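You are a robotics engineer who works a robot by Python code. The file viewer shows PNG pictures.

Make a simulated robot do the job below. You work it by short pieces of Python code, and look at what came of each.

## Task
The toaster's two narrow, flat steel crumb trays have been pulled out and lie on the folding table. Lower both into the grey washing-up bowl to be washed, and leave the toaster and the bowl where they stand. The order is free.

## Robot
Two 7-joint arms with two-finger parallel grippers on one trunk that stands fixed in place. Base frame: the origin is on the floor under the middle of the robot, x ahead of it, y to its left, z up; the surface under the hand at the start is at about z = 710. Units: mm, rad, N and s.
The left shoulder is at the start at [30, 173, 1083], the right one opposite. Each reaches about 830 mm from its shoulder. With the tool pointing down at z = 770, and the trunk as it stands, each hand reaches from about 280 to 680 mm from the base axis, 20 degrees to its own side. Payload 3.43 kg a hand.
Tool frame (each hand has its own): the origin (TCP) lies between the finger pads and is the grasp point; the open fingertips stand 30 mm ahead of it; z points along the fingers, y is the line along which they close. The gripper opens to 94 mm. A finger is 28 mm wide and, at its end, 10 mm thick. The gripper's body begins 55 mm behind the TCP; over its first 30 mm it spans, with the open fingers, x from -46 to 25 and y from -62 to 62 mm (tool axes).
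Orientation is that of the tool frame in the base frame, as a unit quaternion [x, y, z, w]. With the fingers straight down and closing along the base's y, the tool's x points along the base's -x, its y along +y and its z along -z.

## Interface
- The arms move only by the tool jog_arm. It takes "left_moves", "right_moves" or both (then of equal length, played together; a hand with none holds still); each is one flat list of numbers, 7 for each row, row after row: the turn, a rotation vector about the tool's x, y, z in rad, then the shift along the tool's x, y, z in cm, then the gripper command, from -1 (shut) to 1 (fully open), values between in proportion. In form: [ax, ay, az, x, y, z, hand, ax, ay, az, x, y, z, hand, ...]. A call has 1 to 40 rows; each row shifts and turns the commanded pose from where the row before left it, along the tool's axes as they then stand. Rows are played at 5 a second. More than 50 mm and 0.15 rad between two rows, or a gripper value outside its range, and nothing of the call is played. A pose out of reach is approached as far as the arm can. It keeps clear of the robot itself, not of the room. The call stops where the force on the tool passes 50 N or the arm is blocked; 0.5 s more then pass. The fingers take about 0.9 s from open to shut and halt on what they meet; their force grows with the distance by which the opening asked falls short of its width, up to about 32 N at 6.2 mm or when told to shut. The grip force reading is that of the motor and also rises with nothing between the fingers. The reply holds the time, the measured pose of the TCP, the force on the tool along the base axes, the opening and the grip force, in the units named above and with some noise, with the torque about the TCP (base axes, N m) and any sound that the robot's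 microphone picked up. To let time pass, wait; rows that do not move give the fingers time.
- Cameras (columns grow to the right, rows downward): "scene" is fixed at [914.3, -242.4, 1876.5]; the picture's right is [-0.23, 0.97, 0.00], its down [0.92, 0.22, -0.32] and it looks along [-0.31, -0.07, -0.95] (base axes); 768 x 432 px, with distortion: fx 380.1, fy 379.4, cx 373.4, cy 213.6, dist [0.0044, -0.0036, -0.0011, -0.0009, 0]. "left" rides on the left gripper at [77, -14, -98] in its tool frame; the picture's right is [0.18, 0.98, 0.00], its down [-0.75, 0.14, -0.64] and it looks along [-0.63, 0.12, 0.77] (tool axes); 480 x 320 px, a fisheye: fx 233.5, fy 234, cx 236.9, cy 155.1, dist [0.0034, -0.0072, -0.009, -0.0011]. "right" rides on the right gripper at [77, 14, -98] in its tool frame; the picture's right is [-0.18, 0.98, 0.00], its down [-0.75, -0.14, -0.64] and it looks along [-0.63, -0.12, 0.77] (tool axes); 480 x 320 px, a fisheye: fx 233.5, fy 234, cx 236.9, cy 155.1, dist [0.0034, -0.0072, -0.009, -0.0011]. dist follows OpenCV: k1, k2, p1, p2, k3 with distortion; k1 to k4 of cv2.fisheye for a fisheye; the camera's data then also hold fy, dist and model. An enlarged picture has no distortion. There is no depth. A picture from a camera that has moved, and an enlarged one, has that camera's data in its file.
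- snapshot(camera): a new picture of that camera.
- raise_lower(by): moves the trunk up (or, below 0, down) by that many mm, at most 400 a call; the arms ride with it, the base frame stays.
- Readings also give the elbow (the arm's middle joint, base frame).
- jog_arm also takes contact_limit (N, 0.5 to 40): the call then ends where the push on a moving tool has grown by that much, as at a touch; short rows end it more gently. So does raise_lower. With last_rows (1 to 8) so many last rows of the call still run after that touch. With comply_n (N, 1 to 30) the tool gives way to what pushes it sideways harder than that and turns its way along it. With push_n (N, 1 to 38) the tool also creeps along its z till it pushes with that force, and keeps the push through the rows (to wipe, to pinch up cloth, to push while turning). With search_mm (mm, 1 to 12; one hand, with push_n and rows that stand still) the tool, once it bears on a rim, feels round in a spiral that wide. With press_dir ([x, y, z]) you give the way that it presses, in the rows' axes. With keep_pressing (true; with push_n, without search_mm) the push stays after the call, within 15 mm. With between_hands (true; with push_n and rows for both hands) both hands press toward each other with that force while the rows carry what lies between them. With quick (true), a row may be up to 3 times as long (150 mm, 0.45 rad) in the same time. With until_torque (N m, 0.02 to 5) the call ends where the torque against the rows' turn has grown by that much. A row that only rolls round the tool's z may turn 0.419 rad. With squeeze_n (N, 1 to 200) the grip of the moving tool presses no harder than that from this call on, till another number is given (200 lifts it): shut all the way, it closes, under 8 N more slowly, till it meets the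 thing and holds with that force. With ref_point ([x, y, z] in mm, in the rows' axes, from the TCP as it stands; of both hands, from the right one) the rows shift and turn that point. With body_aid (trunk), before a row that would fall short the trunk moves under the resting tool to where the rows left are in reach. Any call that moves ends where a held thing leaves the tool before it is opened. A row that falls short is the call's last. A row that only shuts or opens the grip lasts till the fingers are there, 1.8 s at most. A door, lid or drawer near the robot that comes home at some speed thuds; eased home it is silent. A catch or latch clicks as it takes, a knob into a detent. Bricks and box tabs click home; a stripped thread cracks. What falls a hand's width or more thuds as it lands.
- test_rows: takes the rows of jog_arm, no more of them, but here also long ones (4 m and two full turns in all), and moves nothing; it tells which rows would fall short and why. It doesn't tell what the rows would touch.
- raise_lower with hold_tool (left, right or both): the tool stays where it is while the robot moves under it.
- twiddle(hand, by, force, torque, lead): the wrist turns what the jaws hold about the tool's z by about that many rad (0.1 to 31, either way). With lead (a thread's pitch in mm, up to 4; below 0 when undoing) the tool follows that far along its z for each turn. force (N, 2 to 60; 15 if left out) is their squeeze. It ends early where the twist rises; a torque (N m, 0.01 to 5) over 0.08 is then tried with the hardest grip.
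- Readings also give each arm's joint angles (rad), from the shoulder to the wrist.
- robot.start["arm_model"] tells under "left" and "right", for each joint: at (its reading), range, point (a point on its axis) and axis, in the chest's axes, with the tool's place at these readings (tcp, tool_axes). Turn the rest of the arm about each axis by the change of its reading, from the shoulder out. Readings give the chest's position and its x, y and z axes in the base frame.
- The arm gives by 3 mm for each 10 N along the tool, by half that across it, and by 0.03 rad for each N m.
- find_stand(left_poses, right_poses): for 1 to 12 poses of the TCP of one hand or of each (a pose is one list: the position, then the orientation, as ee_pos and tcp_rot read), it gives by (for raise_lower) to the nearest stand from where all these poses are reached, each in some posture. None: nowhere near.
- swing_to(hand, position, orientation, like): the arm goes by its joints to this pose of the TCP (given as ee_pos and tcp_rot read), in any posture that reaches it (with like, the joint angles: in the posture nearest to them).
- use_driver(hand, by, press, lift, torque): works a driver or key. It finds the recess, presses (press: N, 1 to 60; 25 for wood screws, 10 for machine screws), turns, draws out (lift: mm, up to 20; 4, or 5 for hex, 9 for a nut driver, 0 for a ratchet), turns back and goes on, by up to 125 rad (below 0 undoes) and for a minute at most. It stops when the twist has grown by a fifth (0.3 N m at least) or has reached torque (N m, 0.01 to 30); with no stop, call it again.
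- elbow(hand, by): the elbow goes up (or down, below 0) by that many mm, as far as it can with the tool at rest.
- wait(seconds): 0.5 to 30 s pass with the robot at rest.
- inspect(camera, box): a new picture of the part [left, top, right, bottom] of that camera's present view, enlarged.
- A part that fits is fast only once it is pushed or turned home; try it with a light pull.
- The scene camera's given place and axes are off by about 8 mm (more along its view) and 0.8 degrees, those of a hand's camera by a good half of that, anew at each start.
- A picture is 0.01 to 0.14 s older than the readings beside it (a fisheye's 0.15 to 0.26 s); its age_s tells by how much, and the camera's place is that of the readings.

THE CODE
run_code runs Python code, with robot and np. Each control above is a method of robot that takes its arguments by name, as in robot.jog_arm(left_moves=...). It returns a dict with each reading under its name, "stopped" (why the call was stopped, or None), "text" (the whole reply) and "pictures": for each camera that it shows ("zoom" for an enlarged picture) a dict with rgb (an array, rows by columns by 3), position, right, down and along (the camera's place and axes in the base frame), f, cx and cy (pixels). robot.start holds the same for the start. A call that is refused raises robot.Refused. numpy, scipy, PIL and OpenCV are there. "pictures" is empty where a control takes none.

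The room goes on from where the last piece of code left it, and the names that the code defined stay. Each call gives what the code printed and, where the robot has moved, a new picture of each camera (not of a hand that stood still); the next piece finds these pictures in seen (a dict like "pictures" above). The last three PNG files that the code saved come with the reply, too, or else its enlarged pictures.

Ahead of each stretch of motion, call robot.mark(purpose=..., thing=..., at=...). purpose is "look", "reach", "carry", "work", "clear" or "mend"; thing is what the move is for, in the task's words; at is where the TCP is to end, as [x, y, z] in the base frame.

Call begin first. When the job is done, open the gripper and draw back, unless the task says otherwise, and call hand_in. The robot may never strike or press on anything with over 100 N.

Request:
begin()

```text
The code runs in /workdir/runs/start0.
time: 0.0
left_ee_pos: [428.1, -34.9, 1143.3]
left_tcp_rot: [-0.001, 1.0, 0.0, 0.001]
left_wrist_force: [-0.2, 0.2, 0.4]
left_torque: [0.0, 0.03, -0.01]
left_finger_gap: 94.2
left_gripper_force: 0.1
left_joint angles: [-0.621, 0.559, 0.005, 1.391, -0.288, 1.408, 0.703]
left_elbow: [192.3, 150.6, 1361.0]
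right_ee_pos: [303.6, -366.1, 1127.7]
right_tcp_rot: [0.0, 1.0, 0.0, 0.0]
right_wrist_force: [-0.3, -0.1, 0.4]
right_torque: [0.01, 0.01, -0.03]
right_finger_gap: 94.1
right_gripper_force: 0.0
right_joint angles: [0.291, -0.14, -0.044, 1.908, -0.353, 1.272, -0.248]
right_elbow: [19.6, -282.6, 1388.8]
trunk travel left (down, up): [-200.0, 210.0]
chest position: [0.2, -0.6, 1082.0]
chest axes: [[1.0, 0.0, 0.0], [0.0, 1.0, 0.0], [0.0, 0.0, 1.0]]
at 0 s; pictures: scene, right, left
```

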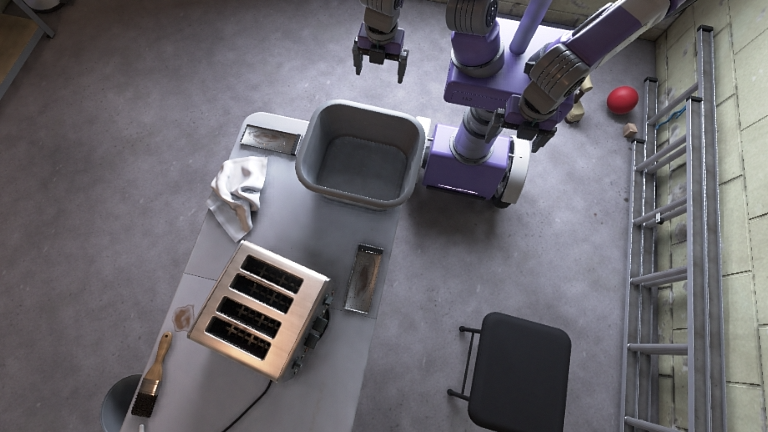

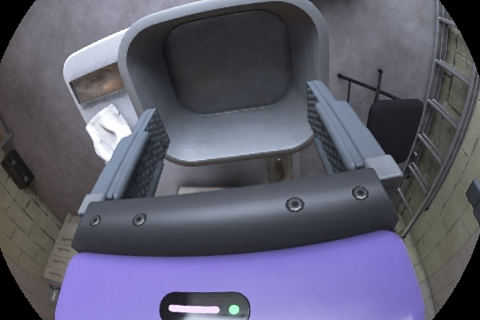

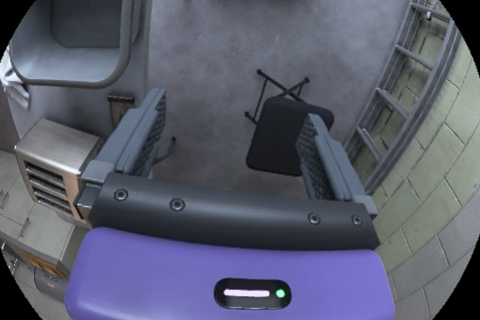

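```python
print(robot.start.keys())
for k,v in robot.start['pictures'].items():
    print(k,{a:b for a,b in v.items() if a!='rgb'})
print(robot.start['arm_model'])
z1=robot.inspect(camera='scene',box=[225,100,325,175])
z2=robot.inspect(camera='scene',box=[310,230,430,320])
z3=robot.inspect(camera='scene',box=[280,85,450,220])
print(z1['text'])
print({a:b for a,b in z1['pictures']['zoom'].items() if a!='rgb'})
```

```text
dict_keys(['stopped', 'text', 'time', 'left_ee_pos', 'left_tcp_rot', 'left_wrist_force', 'left_torque', 'left_finger_gap', 'left_gripper_force', 'left_joint angles', 'left_elbow', 'right_ee_pos', 'right_tcp_rot', 'right_wrist_force', 'right_torque', 'right_finger_gap', 'right_gripper_force', 'right_joint angles', 'right_elbow', 'trunk travel left (down, up)', 'chest position', 'chest axes', 'pictures', 'arm_model'])
scene {'position': array([ 914.3, -242.4, 1876.5]), 'right': array([-0.2295,  0.9733,  0.    ]), 'down': array([ 0.923 ,  0.2177, -0.3172]), 'along': array([-0.3087, -0.0728, -0.9484]), 'f': 380.1, 'cx': 373.4, 'cy': 213.6, 'fy': 379.4, 'dist': array([ 0.0044, -0.0036, -0.0011, -0.0009,  0.    ]), 'model': 'radial', 'age_s': 0.025}
right {'position': array([ 224.6, -352.5, 1223. ]), 'right': array([ 1.845e-01,  9.828e-01, -9.000e-04]), 'down': array([ 0.7538, -0.1409,  0.6419]), 'along': array([ 0.6307, -0.1191, -0.7668]), 'f': 233.5, 'cx': 236.9, 'cy': 155.1, 'fy': 234.0, 'dist': array([ 0.0034, -0.0072, -0.009 , -0.0011]), 'model': 'fisheye', 'age_s': 0.231}
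left {'position': array([ 351.9,  -47.9, 1240. ]), 'right': array([-0.1837,  0.983 , -0.001 ]), 'down': array([0.7524, 0.1412, 0.6434]), 'along': array([ 0.6326,  0.1174, -0.7655]), 'f': 233.5, 'cx': 236.9, 'cy': 155.1, 'fy': 234.0, 'dist': array([ 0.0034, -0.0072, -0.009 , -0.0011]), 'model': 'fisheye', 'age_s': 0.245}
{'left': {'at': [-0.62046, 0.55763, 0.00454, 1.39173, -0.28815, 1.409, 0.7025], 'range': [[-2.25147, 2.25147], [-1.46608, 2.05949], [-2.56563, 2.56563], [0.03491, 2.56563], [-2.86234, 2.86234], [-2.00713, 2.00713], [-3.00197, 3.00197]], 'point': [[30.0, 119.2, -148.5], [30.0, 173.4, 0.0], [71.6, 173.6, 87.3], [193.2, 151.0, 279.4], [275.7, 94.5, 297.7], [428.1, -34.5, 265.2], [428.1, -34.6, 195.2]], 'axis': [[0.0, 0.3429, 0.9394], [0.5815, 0.7642, -0.279], [-0.4305, -0.0019, -0.9026], [0.5845, 0.7614, -0.2804], [-0.7534, 0.6376, 0.1607], [0.646, 0.7633, 0.0], [-0.0003, 0.0002, 1.0]], 'slides': [False, False, False, False, False, False, False], 'tcp': [428.2, -34.6, 60.2], 'tool_axes': [[-1.0, -0.0002, -0.0003], [-0.0002, 1.0, -0.0002], [0.0003, -0.0002, -1.0]]}, 'right': {'at': [0.2906, -0.13998, -0.04416, 1.90834, -0.35221, 1.272, -0.24731], 'range': [[-2.25147, 2.25147], [-1.46608, 2.05949], [-2.56563, 2.56563], [0.03491, 2.56563], [-2.86234, 2.86234], [-2.00713, 2.00713], [-3.00197, 3.00197]], 'point': [[30.0, -119.2, -148.5], [30.0, -173.4, 0.0], [17.1, -202.6, 91.3], [20.1, -283.4, 305.0], [114.8, -319.9, 308.8], [302.4, -367.2, 249.2], [302.4, -367.2, 179.2]], 'axis': [[0.0, 0.3429, -0.9394], [0.2866, 0.9, 0.3285], [-0.1337, -0.302, 0.9439], [0.3282, 0.8852, 0.3297], [0.9266, -0.2339, -0.2944], [0.2448, 0.9696, 0.0001], [0.0, 0.0001, -1.0]], 'slides': [False, False, False, False, False, False, False], 'tcp': [302.4, -367.2, 44.2], 'tool_axes': [[-1.0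, 0.0001, 0.0], [0.0001, 1.0, 0.0001], [0.0, 0.0001, -1.0]]}}
5.79 times; it has an f, cx and cy of its own
{'position': array([ 914.3, -242.4, 1876.5]), 'right': array([-0.2295,  0.9733,  0.    ]), 'down': array([ 0.923 ,  0.2177, -0.3172]), 'along': array([-0.3087, -0.0728, -0.9484]), 'f': 2202.2, 'cx': 952.9, 'cy': 658.2, 'age_s': 0.025}
at 0 s; pictures: 002_zoom.png, 003_zoom.png, 004_zoom.png
```

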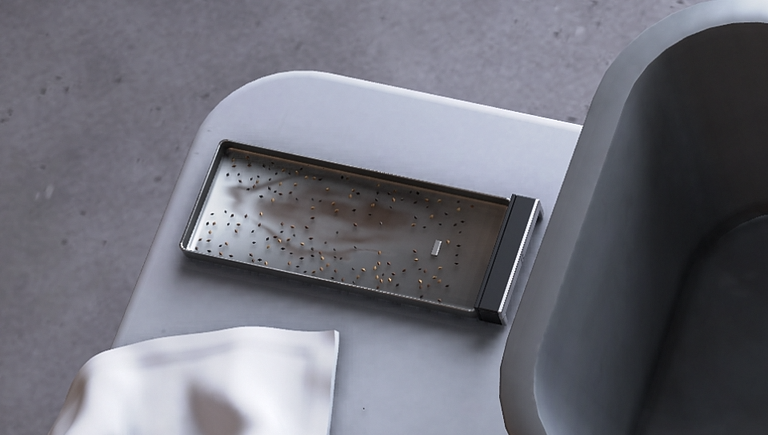

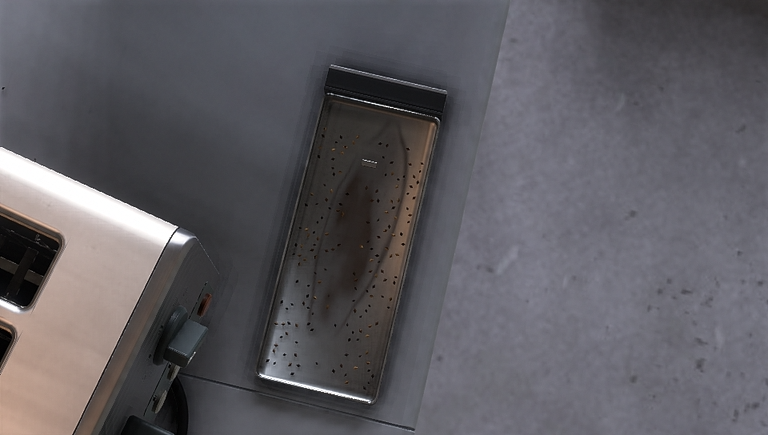

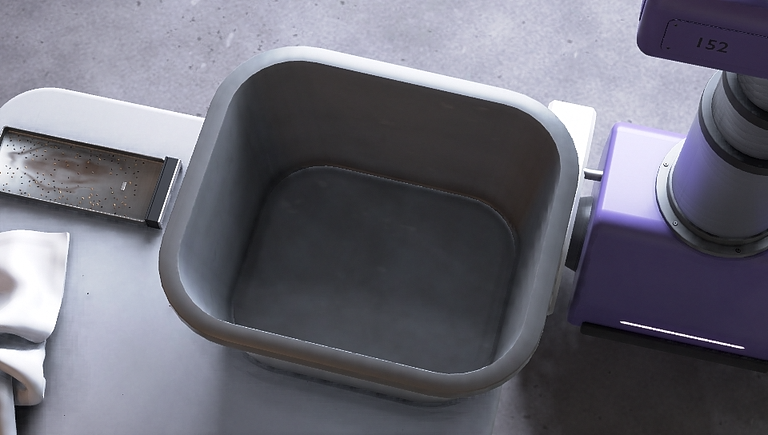

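```python
import cv2
from PIL import Image
from scipy.spatial.transform import Rotation as R
def ray(c,u,v):
    x=(u-c['cx'])/c['f']; y=(v-c['cy'])/c.get('fy',c['f'])
    m=c.get('model',None)
    if m=='radial':
        K=np.array([[c['f'],0,c['cx']],[0,c['fy'],c['cy']],[0,0,1]])
        x,y=cv2.undistortPoints(np.array([[[u,v]]],float),K,np.array(c['dist']))[0,0]
    elif m=='fisheye':
        K=np.array([[c['f'],0,c['cx']],[0,c['fy'],c['cy']],[0,0,1]])
        x,y=cv2.fisheye.undistortPoints(np.array([[[u,v]]],float),K,np.array(c['dist']))[0,0]
    d=x*np.array(c['right'])+y*np.array(c['down'])+np.array(c['along'])
    return np.array(c['position'],float), d/np.linalg.norm(d)
def onz(c,u,v,z):
    p,d=ray(c,u,v); return p+d*(z-p[2])/d[2]
def tri(rs):
    A=np.zeros((3,3));b=np.zeros(3)
    for p,d in rs:
        M=np.eye(3)-np.outer(d,d);A+=M;b+=M@p
    X=np.linalg.solve(A,b)
    return X,[np.linalg.norm((np.eye(3)-np.outer(d,d))@(X-p)) for p,d in rs]
def proj(c,X):
    X=np.array(X,float)-c['position']
    M=np.array([c['right'],c['down'],c['along']]); q=np.linalg.solve(M.T,X)
    m=c.get('model',None)
    if m is None: return np.array([c['cx']+c['f']*q[0]/q[2],c['cy']+c['f']*q[1]/q[2]])
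    K=np.array([[c['f'],0,c['cx']],[0,c['fy'],c['cy']],[0,0,1]])
    if m=='radial': return cv2.projectPoints(q[None],np.zeros(3),np.zeros(3),K,np.array(c['dist']))[0].ravel()
    return cv2.fisheye.projectPoints(q[None,None],np.zeros(3),np.zeros(3),K,np.array(c['dist']))[0].ravel()
np.set_printoptions(precision=1,suppress=True)
Z1=z1['pictures']['zoom'];Z2=z2['pictures']['zoom'];Z3=z3['pictures']['zoom']
print('tray A')
for uv in [(221,140),(180,247),(512,196),(477,311),(541,200),(503,316)]: print(uv,onz(Z1,*uv,718))
print('tray B')
for uv in [(330,66),(447,91),(326,94),(441,118),(257,378),(374,404)]: print(uv,onz(Z2,*uv,718))
print('bowl')
for z in (830,850):
  for uv in [(300,46),(420,70),(540,103),(579,170),(560,260),(530,360),(460,395),(330,372),(200,335),(160,260),(185,180),(215,90)]: print(uv,onz(Z3,*uv,z))
r1=robot.inspect(camera='right',box=[50,30,170,130])
r2=robot.inspect(camera='right',box=[100,0,350,190])
l1=robot.inspect(camera='left',box=[0,0,200,160])
```

```text
tray A
(221, 140) [ 318.2 -835.7  718. ]
(180, 247) [ 392.5 -835.3  718. ]
(512, 196) [ 314.6 -654.1  718. ]
(477, 311) [ 392.5 -651.8  718. ]
(541, 200) [ 313.2 -636.5  718. ]
(503, 316) [ 392.2 -636.   718. ]
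tray B
(330, 66) [ 644.5 -352.7  718. ]
(447, 91) [ 643.2 -275.1  718. ]
(326, 94) [ 663.1 -350.8  718. ]
(441, 118) [ 661.5 -274.9  718. ]
(257, 378) [ 846.2 -348.9  718. ]
(374, 404) [ 844.7 -275.2  718. ]
bowl
(300, 46) [ 220.5 -520.1  830. ]
(420, 70) [ 220.1 -396.7  830. ]
(540, 103) [ 229.8 -273.1  830. ]
(579, 170) [ 294.3 -221.8  830. ]
(560, 260) [ 392.4 -221.3  830. ]
(530, 360) [ 497.6 -228.7  830. ]
(460, 395) [ 545.4 -283.6  830. ]
(330, 372) [ 550.9 -403.8  830. ]
(200, 335) [ 543.2 -529.3  830. ]
(160, 260) [ 478.8 -587.5  830. ]
(185, 180) [ 392.  -588.9  830. ]
(215, 90) [ 289.  -588.7  830. ]
(300, 46) [ 233.7 -514.7  850. ]
(420, 70) [ 233.4 -393.8  850. ]
(540, 103) [ 242.9 -272.5  850. ]
(579, 170) [ 306.2 -222.2  850. ]
(560, 260) [ 402.4 -221.7  850. ]
(530, 360) [ 505.6 -228.9  850. ]
(460, 395) [ 552.5 -282.8  850. ]
(330, 372) [ 557.9 -400.7  850. ]
(200, 335) [ 550.3 -523.9  850. ]
(160, 260) [ 487.1 -580.9  850. ]
(185, 180) [ 402.  -582.2  850. ]
(215, 90) [ 301.  -582.1  850. ]
at 0 s; pictures: 005_zoom.png, 006_zoom.png, 007_zoom.png
```

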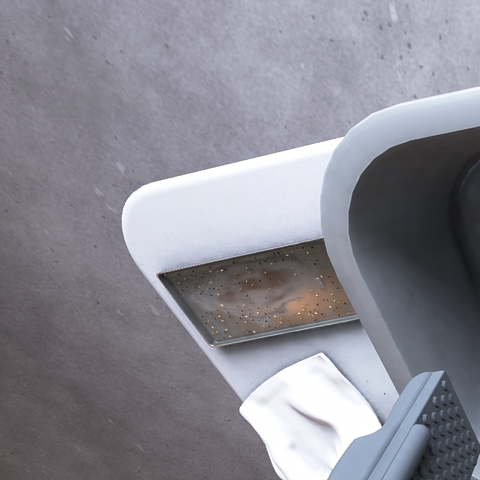

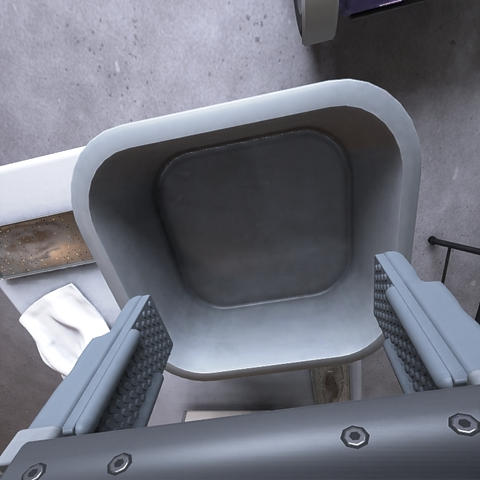

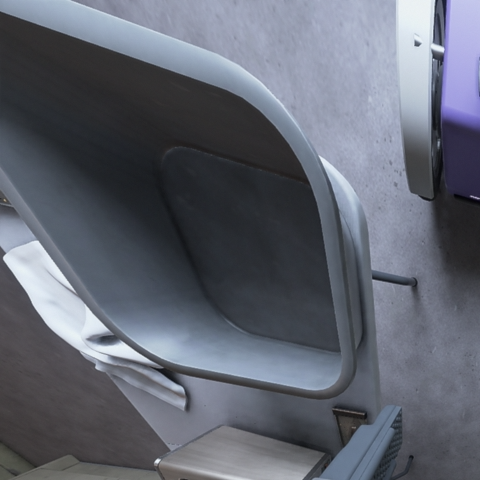

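```python
R1=r1['pictures']['zoom'];R2=r2['pictures']['zoom'];L1=l1['pictures']['zoom']
print(tri([ray(Z1,221,140),ray(R1,158,273)]))
print(tri([ray(Z1,181,248),ray(R1,213,346)]))
print('cloth',tri([ray(Z1,338,331),ray(R1,322,352)]))
print('B',tri([ray(Z2,330,66),ray(L1,333,408)]),tri([ray(Z2,447,91),ray(L1,367,413)]))
# bowl rim
rimS=[(300,46),(420,70),(540,103),(579,170),(560,260),(530,360),(460,395),(330,372),(200,335),(160,260),(185,180),(215,90)]
rimR=[(72,200),(80,160),(110,128),(200,107),(320,81),(370,83),(405,110),(421,160),(418,220),(200,380),(280,371),(350,360),(110,290),(85,240)]
rimL=[(60,0),(150,31),(235,62),(280,100),(325,165),(345,260),(355,350),(350,385),(325,399),(250,388),(170,370),(120,335),(60,268),(0,192)]
import matplotlib; matplotlib.use('Agg'); import matplotlib.pyplot as plt
fig,ax=plt.subplots(2,3,figsize=(15,10))
for a,z in zip(ax.ravel(),(830,850,870,890,910,930)):
    for c,pts,col in ((Z3,rimS,'r'),(R2,rimR,'g'),(L1,rimL,'b')):
        P=np.array([onz(c,*uv,z) for uv in pts]); a.plot(P[:,1],P[:,0],col+'o')
    a.set_title(str(z)); a.set_aspect('equal'); a.invert_yaxis(); a.grid()
plt.tight_layout();plt.savefig('rim.png',dpi=70)
```

```text
(array([ 307. , -847. ,  697.7]), [np.float64(0.9142335026541475), np.float64(0.9142335026543714)])
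(array([ 384.8, -844. ,  701.3]), [np.float64(0.9629571983796512), np.float64(0.9629571983793904)])
cloth (array([ 414.4, -736.1,  696.8]), [np.float64(0.3076186148333414), np.float64(0.30761861483309755)])
B (array([ 644.3, -351.6,  712.5]), [np.float64(1.9809764162818124), np.float64(1.9809764162818513)]) (array([ 643.2, -271.9,  710.1]), [np.float64(3.8688167285172654), np.float64(3.868816728517366)])
Traceback (most recent call last):
  File "code3", line 11, in <module>
    import matplotlib; matplotlib.use('Agg'); import matplotlib.pyplot as plt
    ^^^^^^^^^^^^^^^^^
ModuleNotFoundError: No module named 'matplotlib'
at 0 s; pictures: none, as the robot has not moved
```

```python
ims=[]
for z in (830,850,870,890,910,930):
    im=np.full((450,450,3),255,np.uint8)
    for g in range(0,451,50):
        cv2.line(im,(g,0),(g,450),(220,220,220));cv2.line(im,(0,g),(450,g),(220,220,220))
    for c,pts,col in ((Z3,rimS,(255,0,0)),(R2,rimR,(0,160,0)),(L1,rimL,(0,0,255))):
        P=np.array([onz(c,*uv,z) for uv in pts])
        for p in P: cv2.circle(im,(int(p[1]+650),int(p[0]-200)),3,col,-1)
    cv2.putText(im,str(z),(200,220),0,0.7,(0,0,0))
    ims.append(im)
Image.fromarray(np.vstack([np.hstack(ims[:3]),np.hstack(ims[3:])])).save('rim.png')
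```

```text
at 0 s; pictures: rim.png
```

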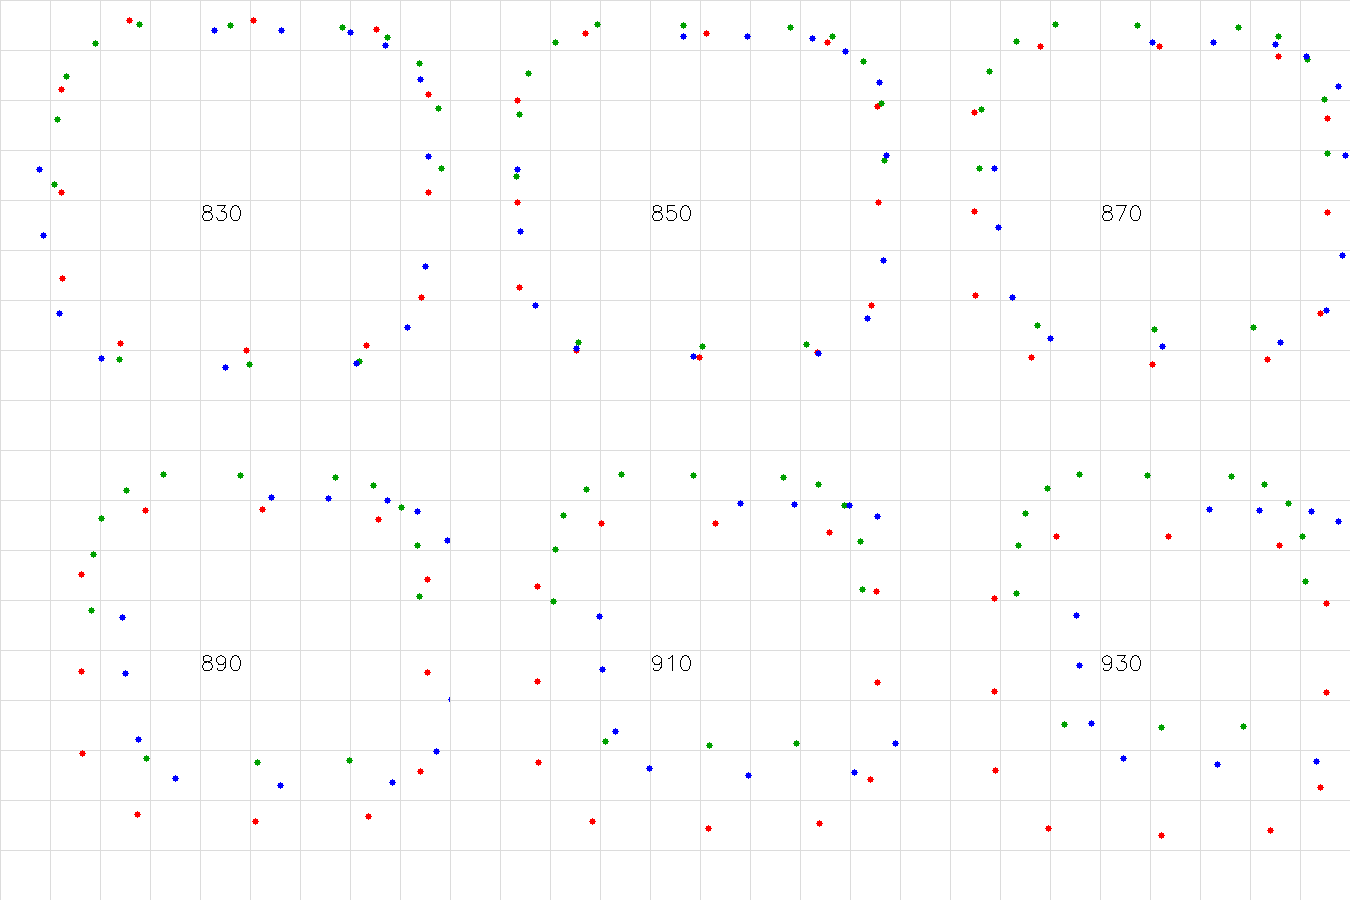

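```python
print('floor from R2')
for uv in [(157,190),(175,157),(240,140),(305,128),(340,145),(352,190),(352,250),(325,293),(270,303),(220,307),(190,285),(170,240)]: print(uv,onz(R2,*uv,712))
print('floor from Z3')
for uv in [(330,166),(400,181),(470,198),(515,235),(513,280),(500,335),(285,178),(255,230),(232,300)]: print(uv,onz(Z3,*uv,712))
print('inner rim')
for uv in [(88,200),(105,160),(150,142),(250,122),(340,105),(385,125),(402,170),(397,240),(280,364)]: print(uv,onz(R2,*uv,848))
g1=robot.inspect(camera='scene',box=[335,0,435,95])
g2=robot.inspect(camera='scene',box=[470,20,620,165])
g3=robot.inspect(camera='scene',box=[140,90,460,400])
```

```text
floor from R2
(157, 190) [ 302.4 -528.5  712. ]
(175, 157) [ 269.6 -489.2  712. ]
(240, 140) [ 267.3 -400.   712. ]
(305, 128) [ 270.2 -316.3  712. ]
(340, 145) [ 296.4 -273.7  712. ]
(352, 190) [ 352.8 -259.8  712. ]
(352, 250) [ 438.8 -262.1  712. ]
(325, 293) [ 505.6 -309.6  712. ]
(270, 303) [ 507.2 -405.7  712. ]
(220, 307) [ 498.8 -493.9  712. ]
(190, 285) [ 448.8 -531.8  712. ]
(170, 240) [ 371.5 -536.7  712. ]
floor from Z3
(330, 166) [ 281.1 -481.   712. ]
(400, 181) [ 281.5 -403.5  712. ]
(470, 198) [ 284.2 -326.2  712. ]
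(515, 235) [ 316.  -270.7  712. ]
(513, 280) [ 367.3 -262.1  712. ]
(500, 335) [ 430.8 -262.5  712. ]
(285, 178) [ 306.2 -524.3  712. ]
(255, 230) [ 373.2 -539.   712. ]
(232, 300) [ 456.2 -540.5  712. ]
inner rim
(88, 200) [ 277.3 -556.5  848. ]
(105, 160) [ 247.3 -521.   848. ]
(150, 142) [ 241.7 -471.7  848. ]
(250, 122) [ 244.2 -375.   848. ]
(340, 105) [ 247.1 -293.2  848. ]
(385, 125) [ 269.4 -253.1  848. ]
(402, 170) [ 309.6 -235.2  848. ]
(397, 240) [ 379.6 -236.   848. ]
(280, 364) [ 535.1 -395.7  848. ]
at 0 s; pictures: 008_zoom.png, 009_zoom.png, 010_zoom.png
```

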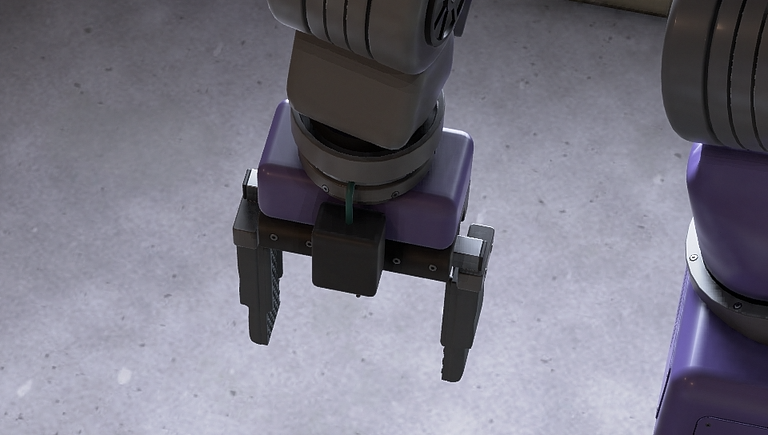

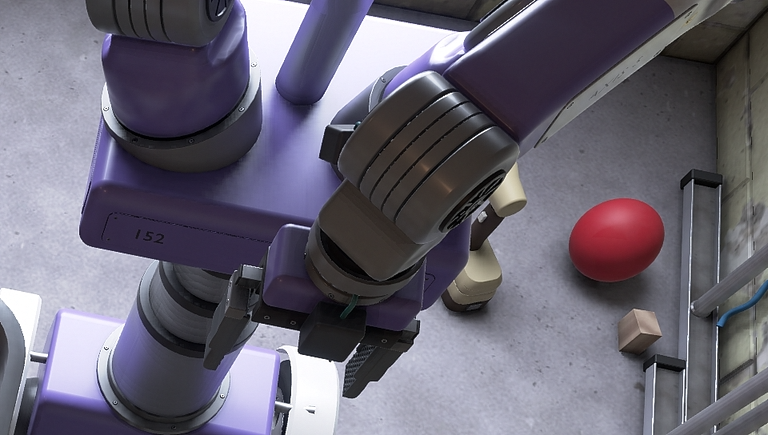

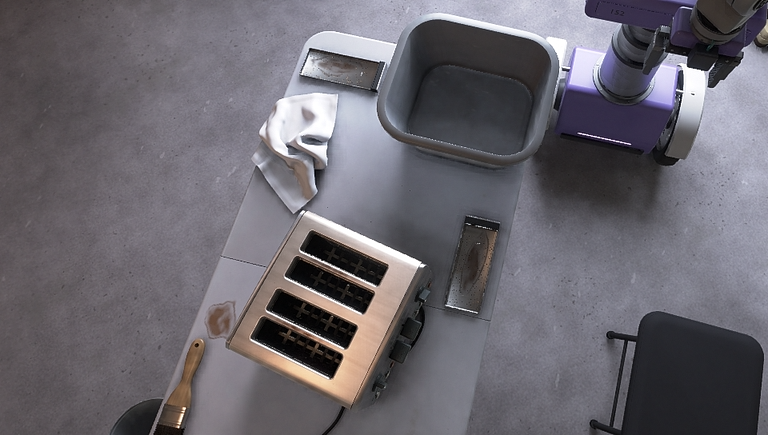

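```python
def ori(yaw,tilt):
    # yaw deg: 0 = camera on -x side, fingers lean toward +x by tilt
    R0=R.from_quat([0,1,0,0])
    return R.from_euler('z',yaw,degrees=True)*R.from_euler('y',-tilt,degrees=True)*R0
print(ori(0,25).as_matrix().round(2).tolist(), ori(-90,20).as_matrix().round(2).tolist())
for nm,p,yaw in (('A',[350,-745,738],-90),('A',[350,-730,738],-90),('B',[700,-313,740],0),('B',[715,-313,740],0),('B',[730,-313,740],0)):
    for t in (10,15,20,25,30,35):
        try:
            r=robot.find_stand(right_poses=[list(p)+list(ori(yaw,t).as_quat())])
            print(nm,p,t,r['text'])
        except Exception as e: print(nm,p,t,e)
g1=robot.inspect(camera='right',box=[270,60,400,190])
g2=robot.inspect(camera='scene',box=[270,120,320,165])
g3=robot.inspect(camera='left',box=[95,80,150,135])
```

```text
[[-0.91, 0.0, 0.42], [0.0, 1.0, 0.0], [-0.42, 0.0, -0.91]] [[-0.0, 1.0, 0.0], [0.94, 0.0, -0.34], [-0.34, 0.0, -0.94]]
A [350, -745, 738] 10 by: None
A [350, -745, 738] 15 by: None
A [350, -745, 738] 20 by: None
A [350, -745, 738] 25 by: -100.0
A [350, -745, 738] 30 by: -100.0
A [350, -745, 738] 35 by: -100.0
A [350, -730, 738] 10 by: None
A [350, -730, 738] 15 by: None
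A [350, -730, 738] 20 by: -100.0
A [350, -730, 738] 25 by: -100.0
A [350, -730, 738] 30 by: -100.0
A [350, -730, 738] 35 by: -100.0
B [700, -313, 740] 10 by: None
B [700, -313, 740] 15 by: None
B [700, -313, 740] 20 by: None
B [700, -313, 740] 25 by: None
B [700, -313, 740] 30 by: -100.0
B [700, -313, 740] 35 by: -100.0
B [715, -313, 740] 10 by: None
B [715, -313, 740] 15 by: None
B [715, -313, 740] 20 by: None
B [715, -313, 740] 25 by: None
B [715, -313, 740] 30 by: None
B [715, -313, 740] 35 by: -100.0
B [730, -313, 740] 10 by: None
B [730, -313, 740] 15 by: None
B [730, -313, 740] 20 by: None
B [730, -313, 740] 25 by: None
B [730, -313, 740] 30 by: None
B [730, -313, 740] 35 by: None
at 0 s; pictures: scene, 041_zoom.png, 042_zoom.png, 043_zoom.png
```

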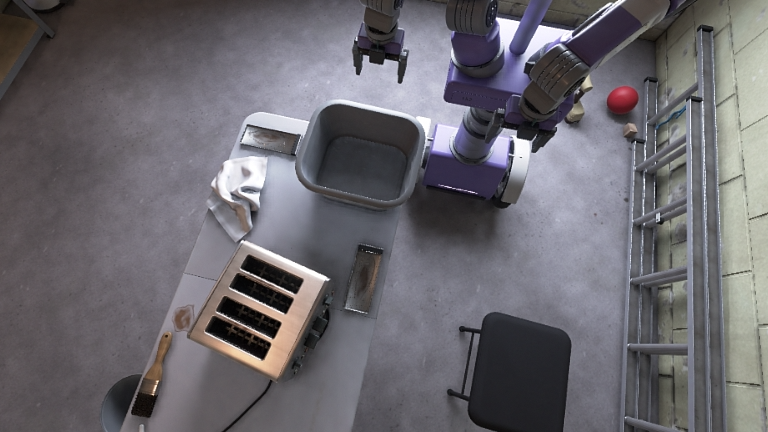

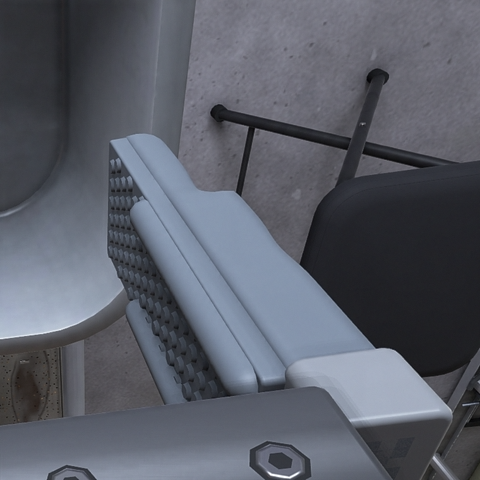

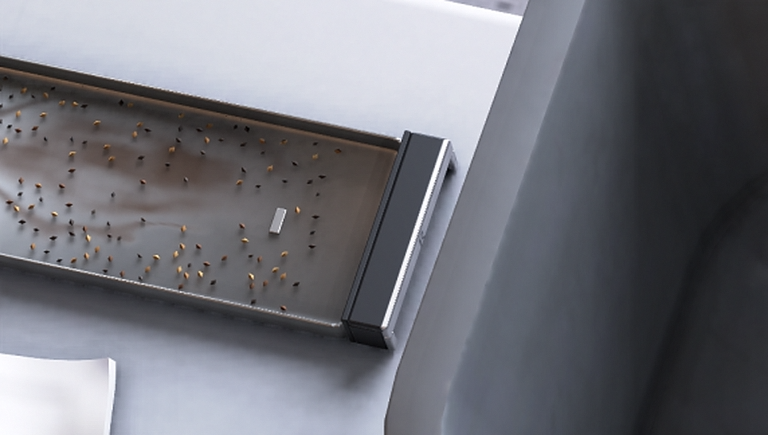

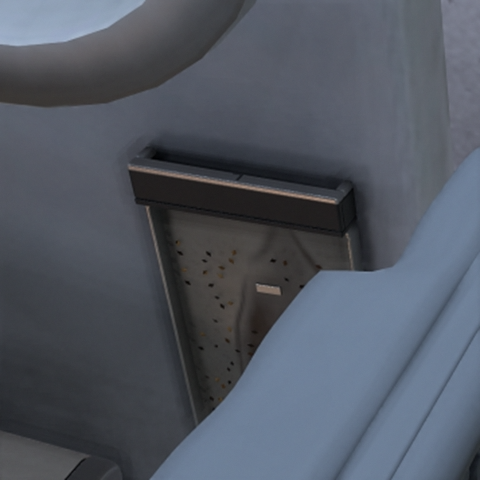

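```python
AM=robot.start['arm_model']['right']
def fk(q,chest):
    Rm=np.eye(3);t=np.zeros(3);pts=[]
    for i in range(7):
        p=np.array(AM['point'][i]);a=np.array(AM['axis'][i]);a=a/np.linalg.norm(a)
        pts.append(Rm@p+t+chest)
        Ri=R.from_rotvec(a*(q[i]-AM['at'][i])).as_matrix()
        t=Rm@(p-Ri@p)+t;Rm=Rm@Ri
    return Rm@np.array(AM['tcp'])+t+chest, Rm@np.array(AM['tool_axes']).T, np.array(pts)
for e in (0.035,0.2,0.3,0.4,0.5,0.6,0.7,0.8):
    q=np.array(AM['at']);q[3]=e
    _,_,P=fk(q,np.zeros(3));print(e,np.linalg.norm(P[5]-P[1]))
# camera body: project left hand camera in scene zoom
c=robot.inspect(camera='scene',box=[510,45,560,85])['pictures']['zoom']
print(proj(c,robot.start['pictures']['left']['position']))
def pose(r=None):
    r=r or last
    return np.array(r['right_ee_pos'],float),R.from_quat(r['right_tcp_rot'])
last=robot.start
def rows_between(p0,r0,poses,grips):
    out=[]
    for (p,r),g in zip(poses,grips):
        out+=list((r0.inv()*r).as_rotvec())+list(r0.inv().apply(p-p0)/10)+[g]
        p0,r0=p,r
    return [float(x) for x in out]
p0,r0=pose()
for p,t in (([700,-313,900],25),([710,-313,900],25),([720,-313,900],25),([730,-313,900],25),([740,-313,900],25)):
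    print(p,t,robot.test_rows(right_moves=rows_between(p0,r0,[(np.array(p),ori(0,t))],[1]))['text'])
```

```text
0.035 621.1871002124243
0.2 624.0338675283539
0.3 623.6965122944366
0.4 621.8026833783184
0.5 618.3571367916845
0.6 613.3685261163077
0.7 606.8493820488746
0.8 598.8160828717757
[352.6 343.8]
[700, -313, 900] 25 every row is in reach
[710, -313, 900] 25 every row is in reach
[720, -313, 900] 25 every row is in reach
[730, -313, 900] 25 right hand would fall short: row 1 (row 1: the arm is stretched; short by 5.0 mm and 0.0 rad; no clear posture reaches the last pose from here; it does with the tool turned by [0.0, -0.524, 0.0] rad about the base axes; with body_aid the robot looks for a place from which the rows are in reach)
[740, -313, 900] 25 right hand would fall short: row 1 (row 1: the arm is stretched; short by 19.0 mm and 0.017 rad; no clear posture reaches the last pose from here; it does with the tool turned by [0.0, -0.524, 0.0] rad about the base axes; with body_aid the robot looks for a place from which the rows are in reach)
at 0 s; pictures: scene, 045_zoom.png
```

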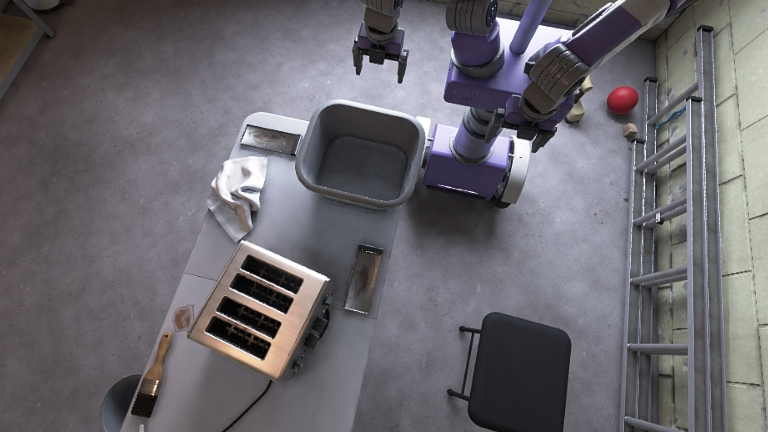

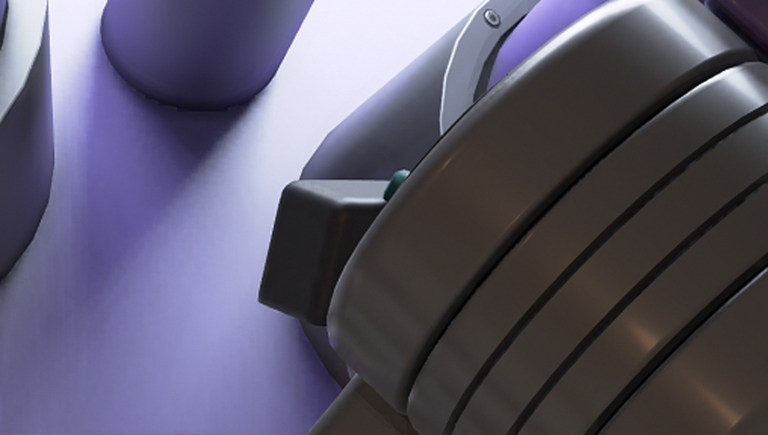

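```python
from scipy.interpolate import PchipInterpolator, CubicSpline
from scipy.spatial.transform import Slerp
def bez(P,s):
    P=[np.array(p,float) for p in P]
    while len(P)>1: P=[(1-s)*a+s*b for a,b in zip(P[:-1],P[1:])]
    return P[0]
def ease(n):
    t=np.arange(1,n+1)/n
    return 0.5*t+0.5*(3*t**2-2*t**3) if n<4 else 0.15*t+0.85*(3*t**2-2*t**3)
def g_of(mm): return float(np.clip(mm/47-1,-1,1))
def check(rows):
    a=np.array(rows).reshape(-1,7); return len(a),round(np.linalg.norm(a[:,:3],axis=1).max(),3),round(np.linalg.norm(a[:,3:6],axis=1).max()*10,1)
def show(r):
    global last
    last=r
    print(r['text'])
S=robot.start['pictures']['scene']
print('toaster top',[onz(S,*uv,890) for uv in [(245,241),(331,279),(280,380),(188,337)]])
preA=np.array([350,-748,835.])
robot.mark(purpose='reach',thing='crumb tray beside the cloth',at=list(map(float,preA)))
show(robot.raise_lower(by=-110))
p0,r0=pose()
r1_=ori(-90,20)
sl=Slerp([0,1],R.concatenate([r0,r1_]))
ss=ease(17)
P=[p0,[325,-560,p0[2]-10],[350,-735,985],preA]
poses=[(bez(P,s),sl(min(1,s*1.0))) for s in ss]
rows=rows_between(p0,r0,poses,[1]*len(poses))
print(check(rows))
for p,r in poses: print(p, 'cam',p+r.apply([95,14,-100]))
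print(robot.test_rows(right_moves=rows)['text'])
```

```text
toaster top [array([ 747.2, -633.9,  890. ]), array([ 792.4, -383.8,  890. ]), array([1052.7, -438.5,  890. ]), array([1011.1, -688.8,  890. ])]
time: 1.9
left_ee_pos: [427.1, -34.6, 1034.2]
left_tcp_rot: [-0.001, 1.0, -0.001, 0.002]
left_wrist_force: [0.1, -0.7, 0.5]
left_torque: [0.02, -0.01, 0.01]
left_finger_gap: 94.2
left_gripper_force: 0.0
left_joint angles: [-0.623, 0.557, 0.002, 1.389, -0.286, 1.41, 0.702]
left_elbow: [193.1, 150.8, 1253.2]
right_ee_pos: [301.9, -367.3, 1017.7]
right_tcp_rot: [0.0, 1.0, 0.0, 0.0]
right_wrist_force: [0.3, -0.1, -0.8]
right_torque: [0.0, 0.03, 0.02]
right_finger_gap: 94.1
right_gripper_force: 0.0
right_joint angles: [0.293, -0.141, -0.042, 1.906, -0.351, 1.274, -0.248]
right_elbow: [20.0, -284.7, 1276.2]
trunk travel left (down, up): [-90.0, 320.0]
chest position: [-0.9, -0.4, 973.1]
chest axes: [[1.0, 0.0, 0.0001], [0.0, 1.0, 0.0], [-0.0001, 0.0, 1.0]]
(17, np.float64(0.134), np.float64(40.3))
[ 303.1 -377.3 1017.2] cam [ 208.  -360.3 1116.6]
[ 305.4 -396.2 1016.1] cam [ 210.5 -373.4 1114.5]
[ 308.6 -422.5 1014.3] cam [ 214.4 -391.7 1111.2]
[ 312.6 -454.7 1011.7] cam [ 220.1 -414.  1106.6]
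[ 317.2 -491.2 1007.9] cam [ 227.8 -439.2 1100.3]
[ 322.2 -529.9 1002.5] cam [ 237.6 -466.1 1091.9]
[ 327.3 -569.2  995. ] cam [ 249.4 -493.4 1081.1]
[ 332.3 -607.1  984.9] cam [ 263.  -519.9 1067.5]
[ 336.8 -642.   972. ] cam [ 277.7 -544.6 1051. ]
[ 340.9 -672.5  956.2] cam [ 293.1 -566.4 1031.6]
[ 344.1 -697.7  937.7] cam [ 308.3 -584.8 1009.8]
[ 346.6 -717.1  917.2] cam [ 322.7 -599.4  986.3]
[ 348.3 -730.9  895.8] cam [ 335.6 -610.   962.4]
[ 349.3 -739.8  875. ] cam [ 346.5 -617.2  939.6]
[ 349.8 -744.8  856.6] cam [ 355.  -621.5  919.7]
[ 350.  -747.2  842.7] cam [ 361.  -623.7  904.7]
[ 350. -748.  835.] cam [ 364.  -624.5  896.5]
every row is in reach
at 2 s; pictures: scene, right, left
```

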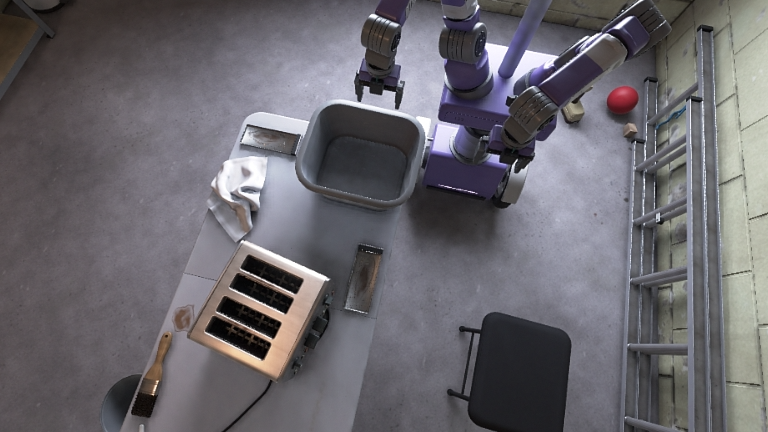

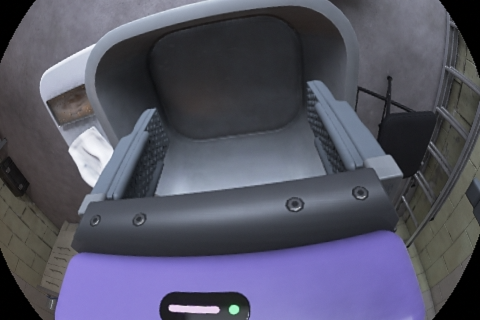

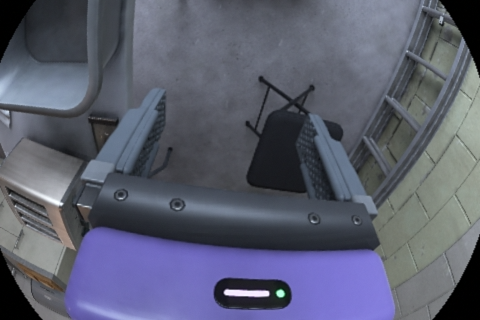

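```python
R3=robot.inspect(camera='right',box=[30,60,130,160])['pictures']['zoom']
Image.fromarray(R3['rgb']).save('r3.png')
show(robot.jog_arm(right_moves=rows))
A1=robot.inspect(camera='right',box=[120,0,360,200])['pictures']['zoom']
Image.fromarray(A1['rgb']).save('a1.png')
A1s=robot.inspect(camera='scene',box=[200,60,360,200])['pictures']['zoom']
Image.fromarray(A1s['rgb']).save('a1s.png')
```

```text
time: 5.8
left_ee_pos: [428.0, -32.8, 1033.6]
left_tcp_rot: [-0.001, 1.0, 0.0, 0.001]
left_wrist_force: [0.6, 0.2, 0.5]
left_torque: [-0.03, 0.02, 0.05]
left_finger_gap: 94.2
left_gripper_force: 0.1
left_joint angles: [-0.623, 0.557, 0.002, 1.391, -0.286, 1.408, 0.702]
left_elbow: [192.3, 152.0, 1252.4]
right_ee_pos: [350.1, -748.7, 835.7]
right_tcp_rot: [0.697, 0.696, -0.121, 0.124]
right_wrist_force: [-0.7, 0.9, 0.8]
right_torque: [0.01, 0.02, 0.02]
right_finger_gap: 94.1
right_gripper_force: 0.1
right_joint angles: [0.771, 0.845, -0.489, 0.785, 0.003, 0.956, 0.576]
right_elbow: [206.0, -420.0, 1083.4]
right joints allow a turn about the tool's z of: [2.618, -3.84]
trunk travel left (down, up): [-90.0, 320.0]
chest position: [-0.8, -0.2, 973.1]
chest axes: [[1.0, 0.0, 0.0001], [0.0, 1.0, -0.0002], [-0.0001, 0.0002, 1.0]]
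at 6 s; pictures: scene, right, r3.png, a1.png, a1s.png
```

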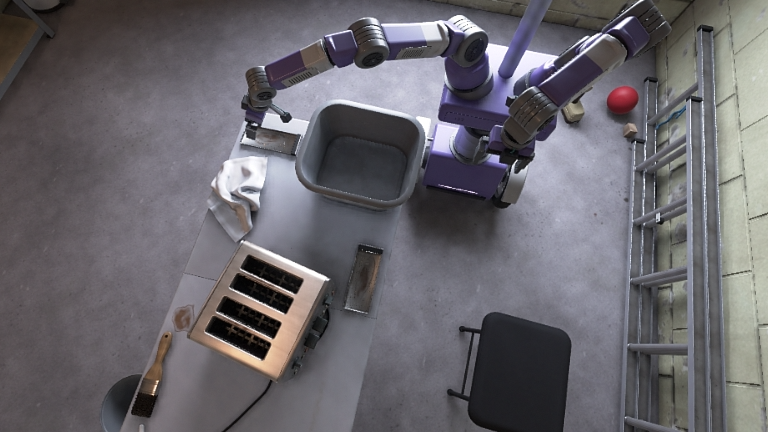

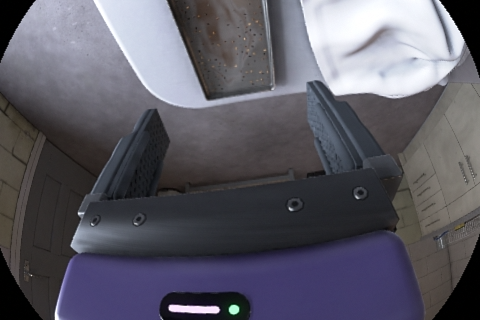

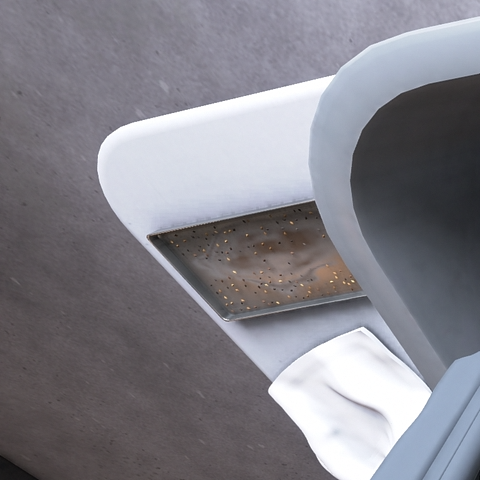

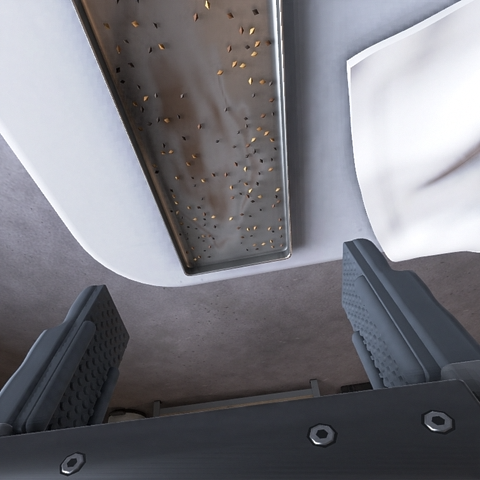

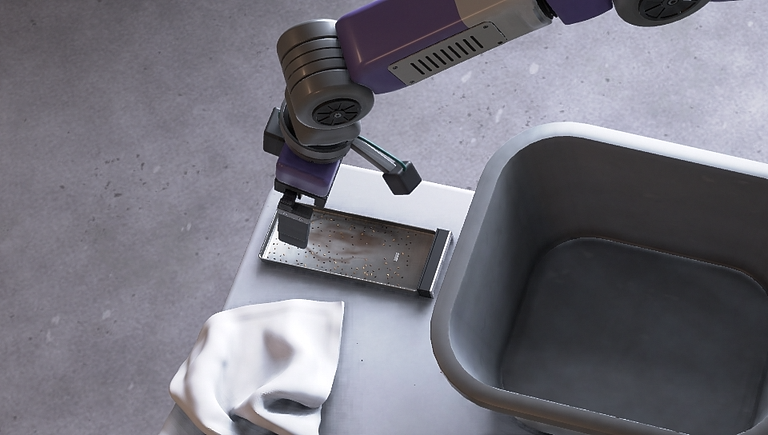

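```python
A2=robot.inspect(camera='right',box=[180,50,300,110])['pictures']['zoom']
Image.fromarray(A2['rgb']).save('a2.png')
print('c1',tri([ray(R1,158,273),ray(R3,147,236),ray(A1,186,275)]),tri([ray(Z1,221,140),ray(A1,186,275)]))
print('c2',tri([ray(R1,213,346),ray(R3,226,320),ray(A1,291,256)]),tri([ray(Z1,181,248),ray(A1,291,256)]))
print('cloth',tri([ray(R1,322,352),ray(R3,363,326),ray(A1,347,60)]),tri([ray(Z1,338,331),ray(A1,347,60)]))
for z in (705,712,719):
    print(z,[onz(A1,*uv,z) for uv in [(73,0),(130,139),(184,270),(279,0),(285,130),(290,250)]])
p,r=pose()
for s in (-1,1):
    for x in (14,0,-14):
        print(s,x,proj(A1,p+r.apply([x,47*s,30])))
print('scene check',proj(A1s,p+r.apply([14,57,30])),proj(A1s,p+r.apply([-14,57,30])),proj(A1s,p+r.apply([77,14,-98])))
im=A1['rgb'].copy()
for s in (-1,1):
    for x in (14,-14):
        for zz in (30,0):
            cv2.circle(im,tuple(int(round(a)) for a in proj(A1,p+r.apply([x,47*s,zz]))),2,(255,0,0),-1)
Image.fromarray(im).resize((960,960)).save('a1m.png')
```

```text
c1 (array([ 306.2, -834.7,  711.4]), [np.float64(1.720985530962798), np.float64(3.128242990342122), np.float64(3.509471637648964)]) (array([ 302.2, -851.2,  689.1]), [np.float64(1.0131616911842636), np.float64(1.0131616911843668)])
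c2 (array([ 385.6, -841.3,  704.8]), [np.float64(2.0940497487853547), np.float64(3.2442330251521505), np.float64(4.192634019043626)]) (array([ 387. , -841.2,  701.9]), [np.float64(1.6537756861755237), np.float64(1.6537756861754158)])
cloth (array([ 407. , -715.2,  723.9]), [np.float64(2.7980878069890522), np.float64(1.847485560458383), np.float64(4.487702661701635)]) (array([ 417.7, -728. ,  702.5]), [np.float64(5.006228972810208), np.float64(5.006228972809964)])
705 [array([ 306.3, -679.9,  705. ]), array([ 306.2, -733.3,  705. ]), array([ 306. , -830.8,  705. ]), array([ 386.7, -695.6,  705. ]), array([ 386.9, -745.9,  705. ]), array([ 386.8, -830. ,  705. ])]
712 [array([ 308.4, -678.6,  712. ]), array([ 308.2, -730. ,  712. ]), array([ 308.1, -824. ,  712. ]), array([ 385.9, -693.7,  712. ]), array([ 386.1, -742.2,  712. ]), array([ 386. , -823.3,  712. ])]
719 [array([ 310.4, -677.2,  719. ]), array([ 310.3, -726.8,  719. ]), array([ 310.2, -817.3,  719. ]), array([ 385.1, -691.8,  719. ]), array([ 385.2, -738.5,  719. ]), array([ 385.2, -816.5,  719. ])]
-1 14 [117.1 298.9]
-1 0 [129.5 326.2]
-1 -14 [140.7 350.6]
1 14 [348.7 259.2]
1 0 [347.8 291.2]
1 -14 [347.  319.4]
scene check [309.1 245.9] [281.8 235.8] [396.5 176.4]
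at 6 s; pictures: a2.png, a1m.png
```

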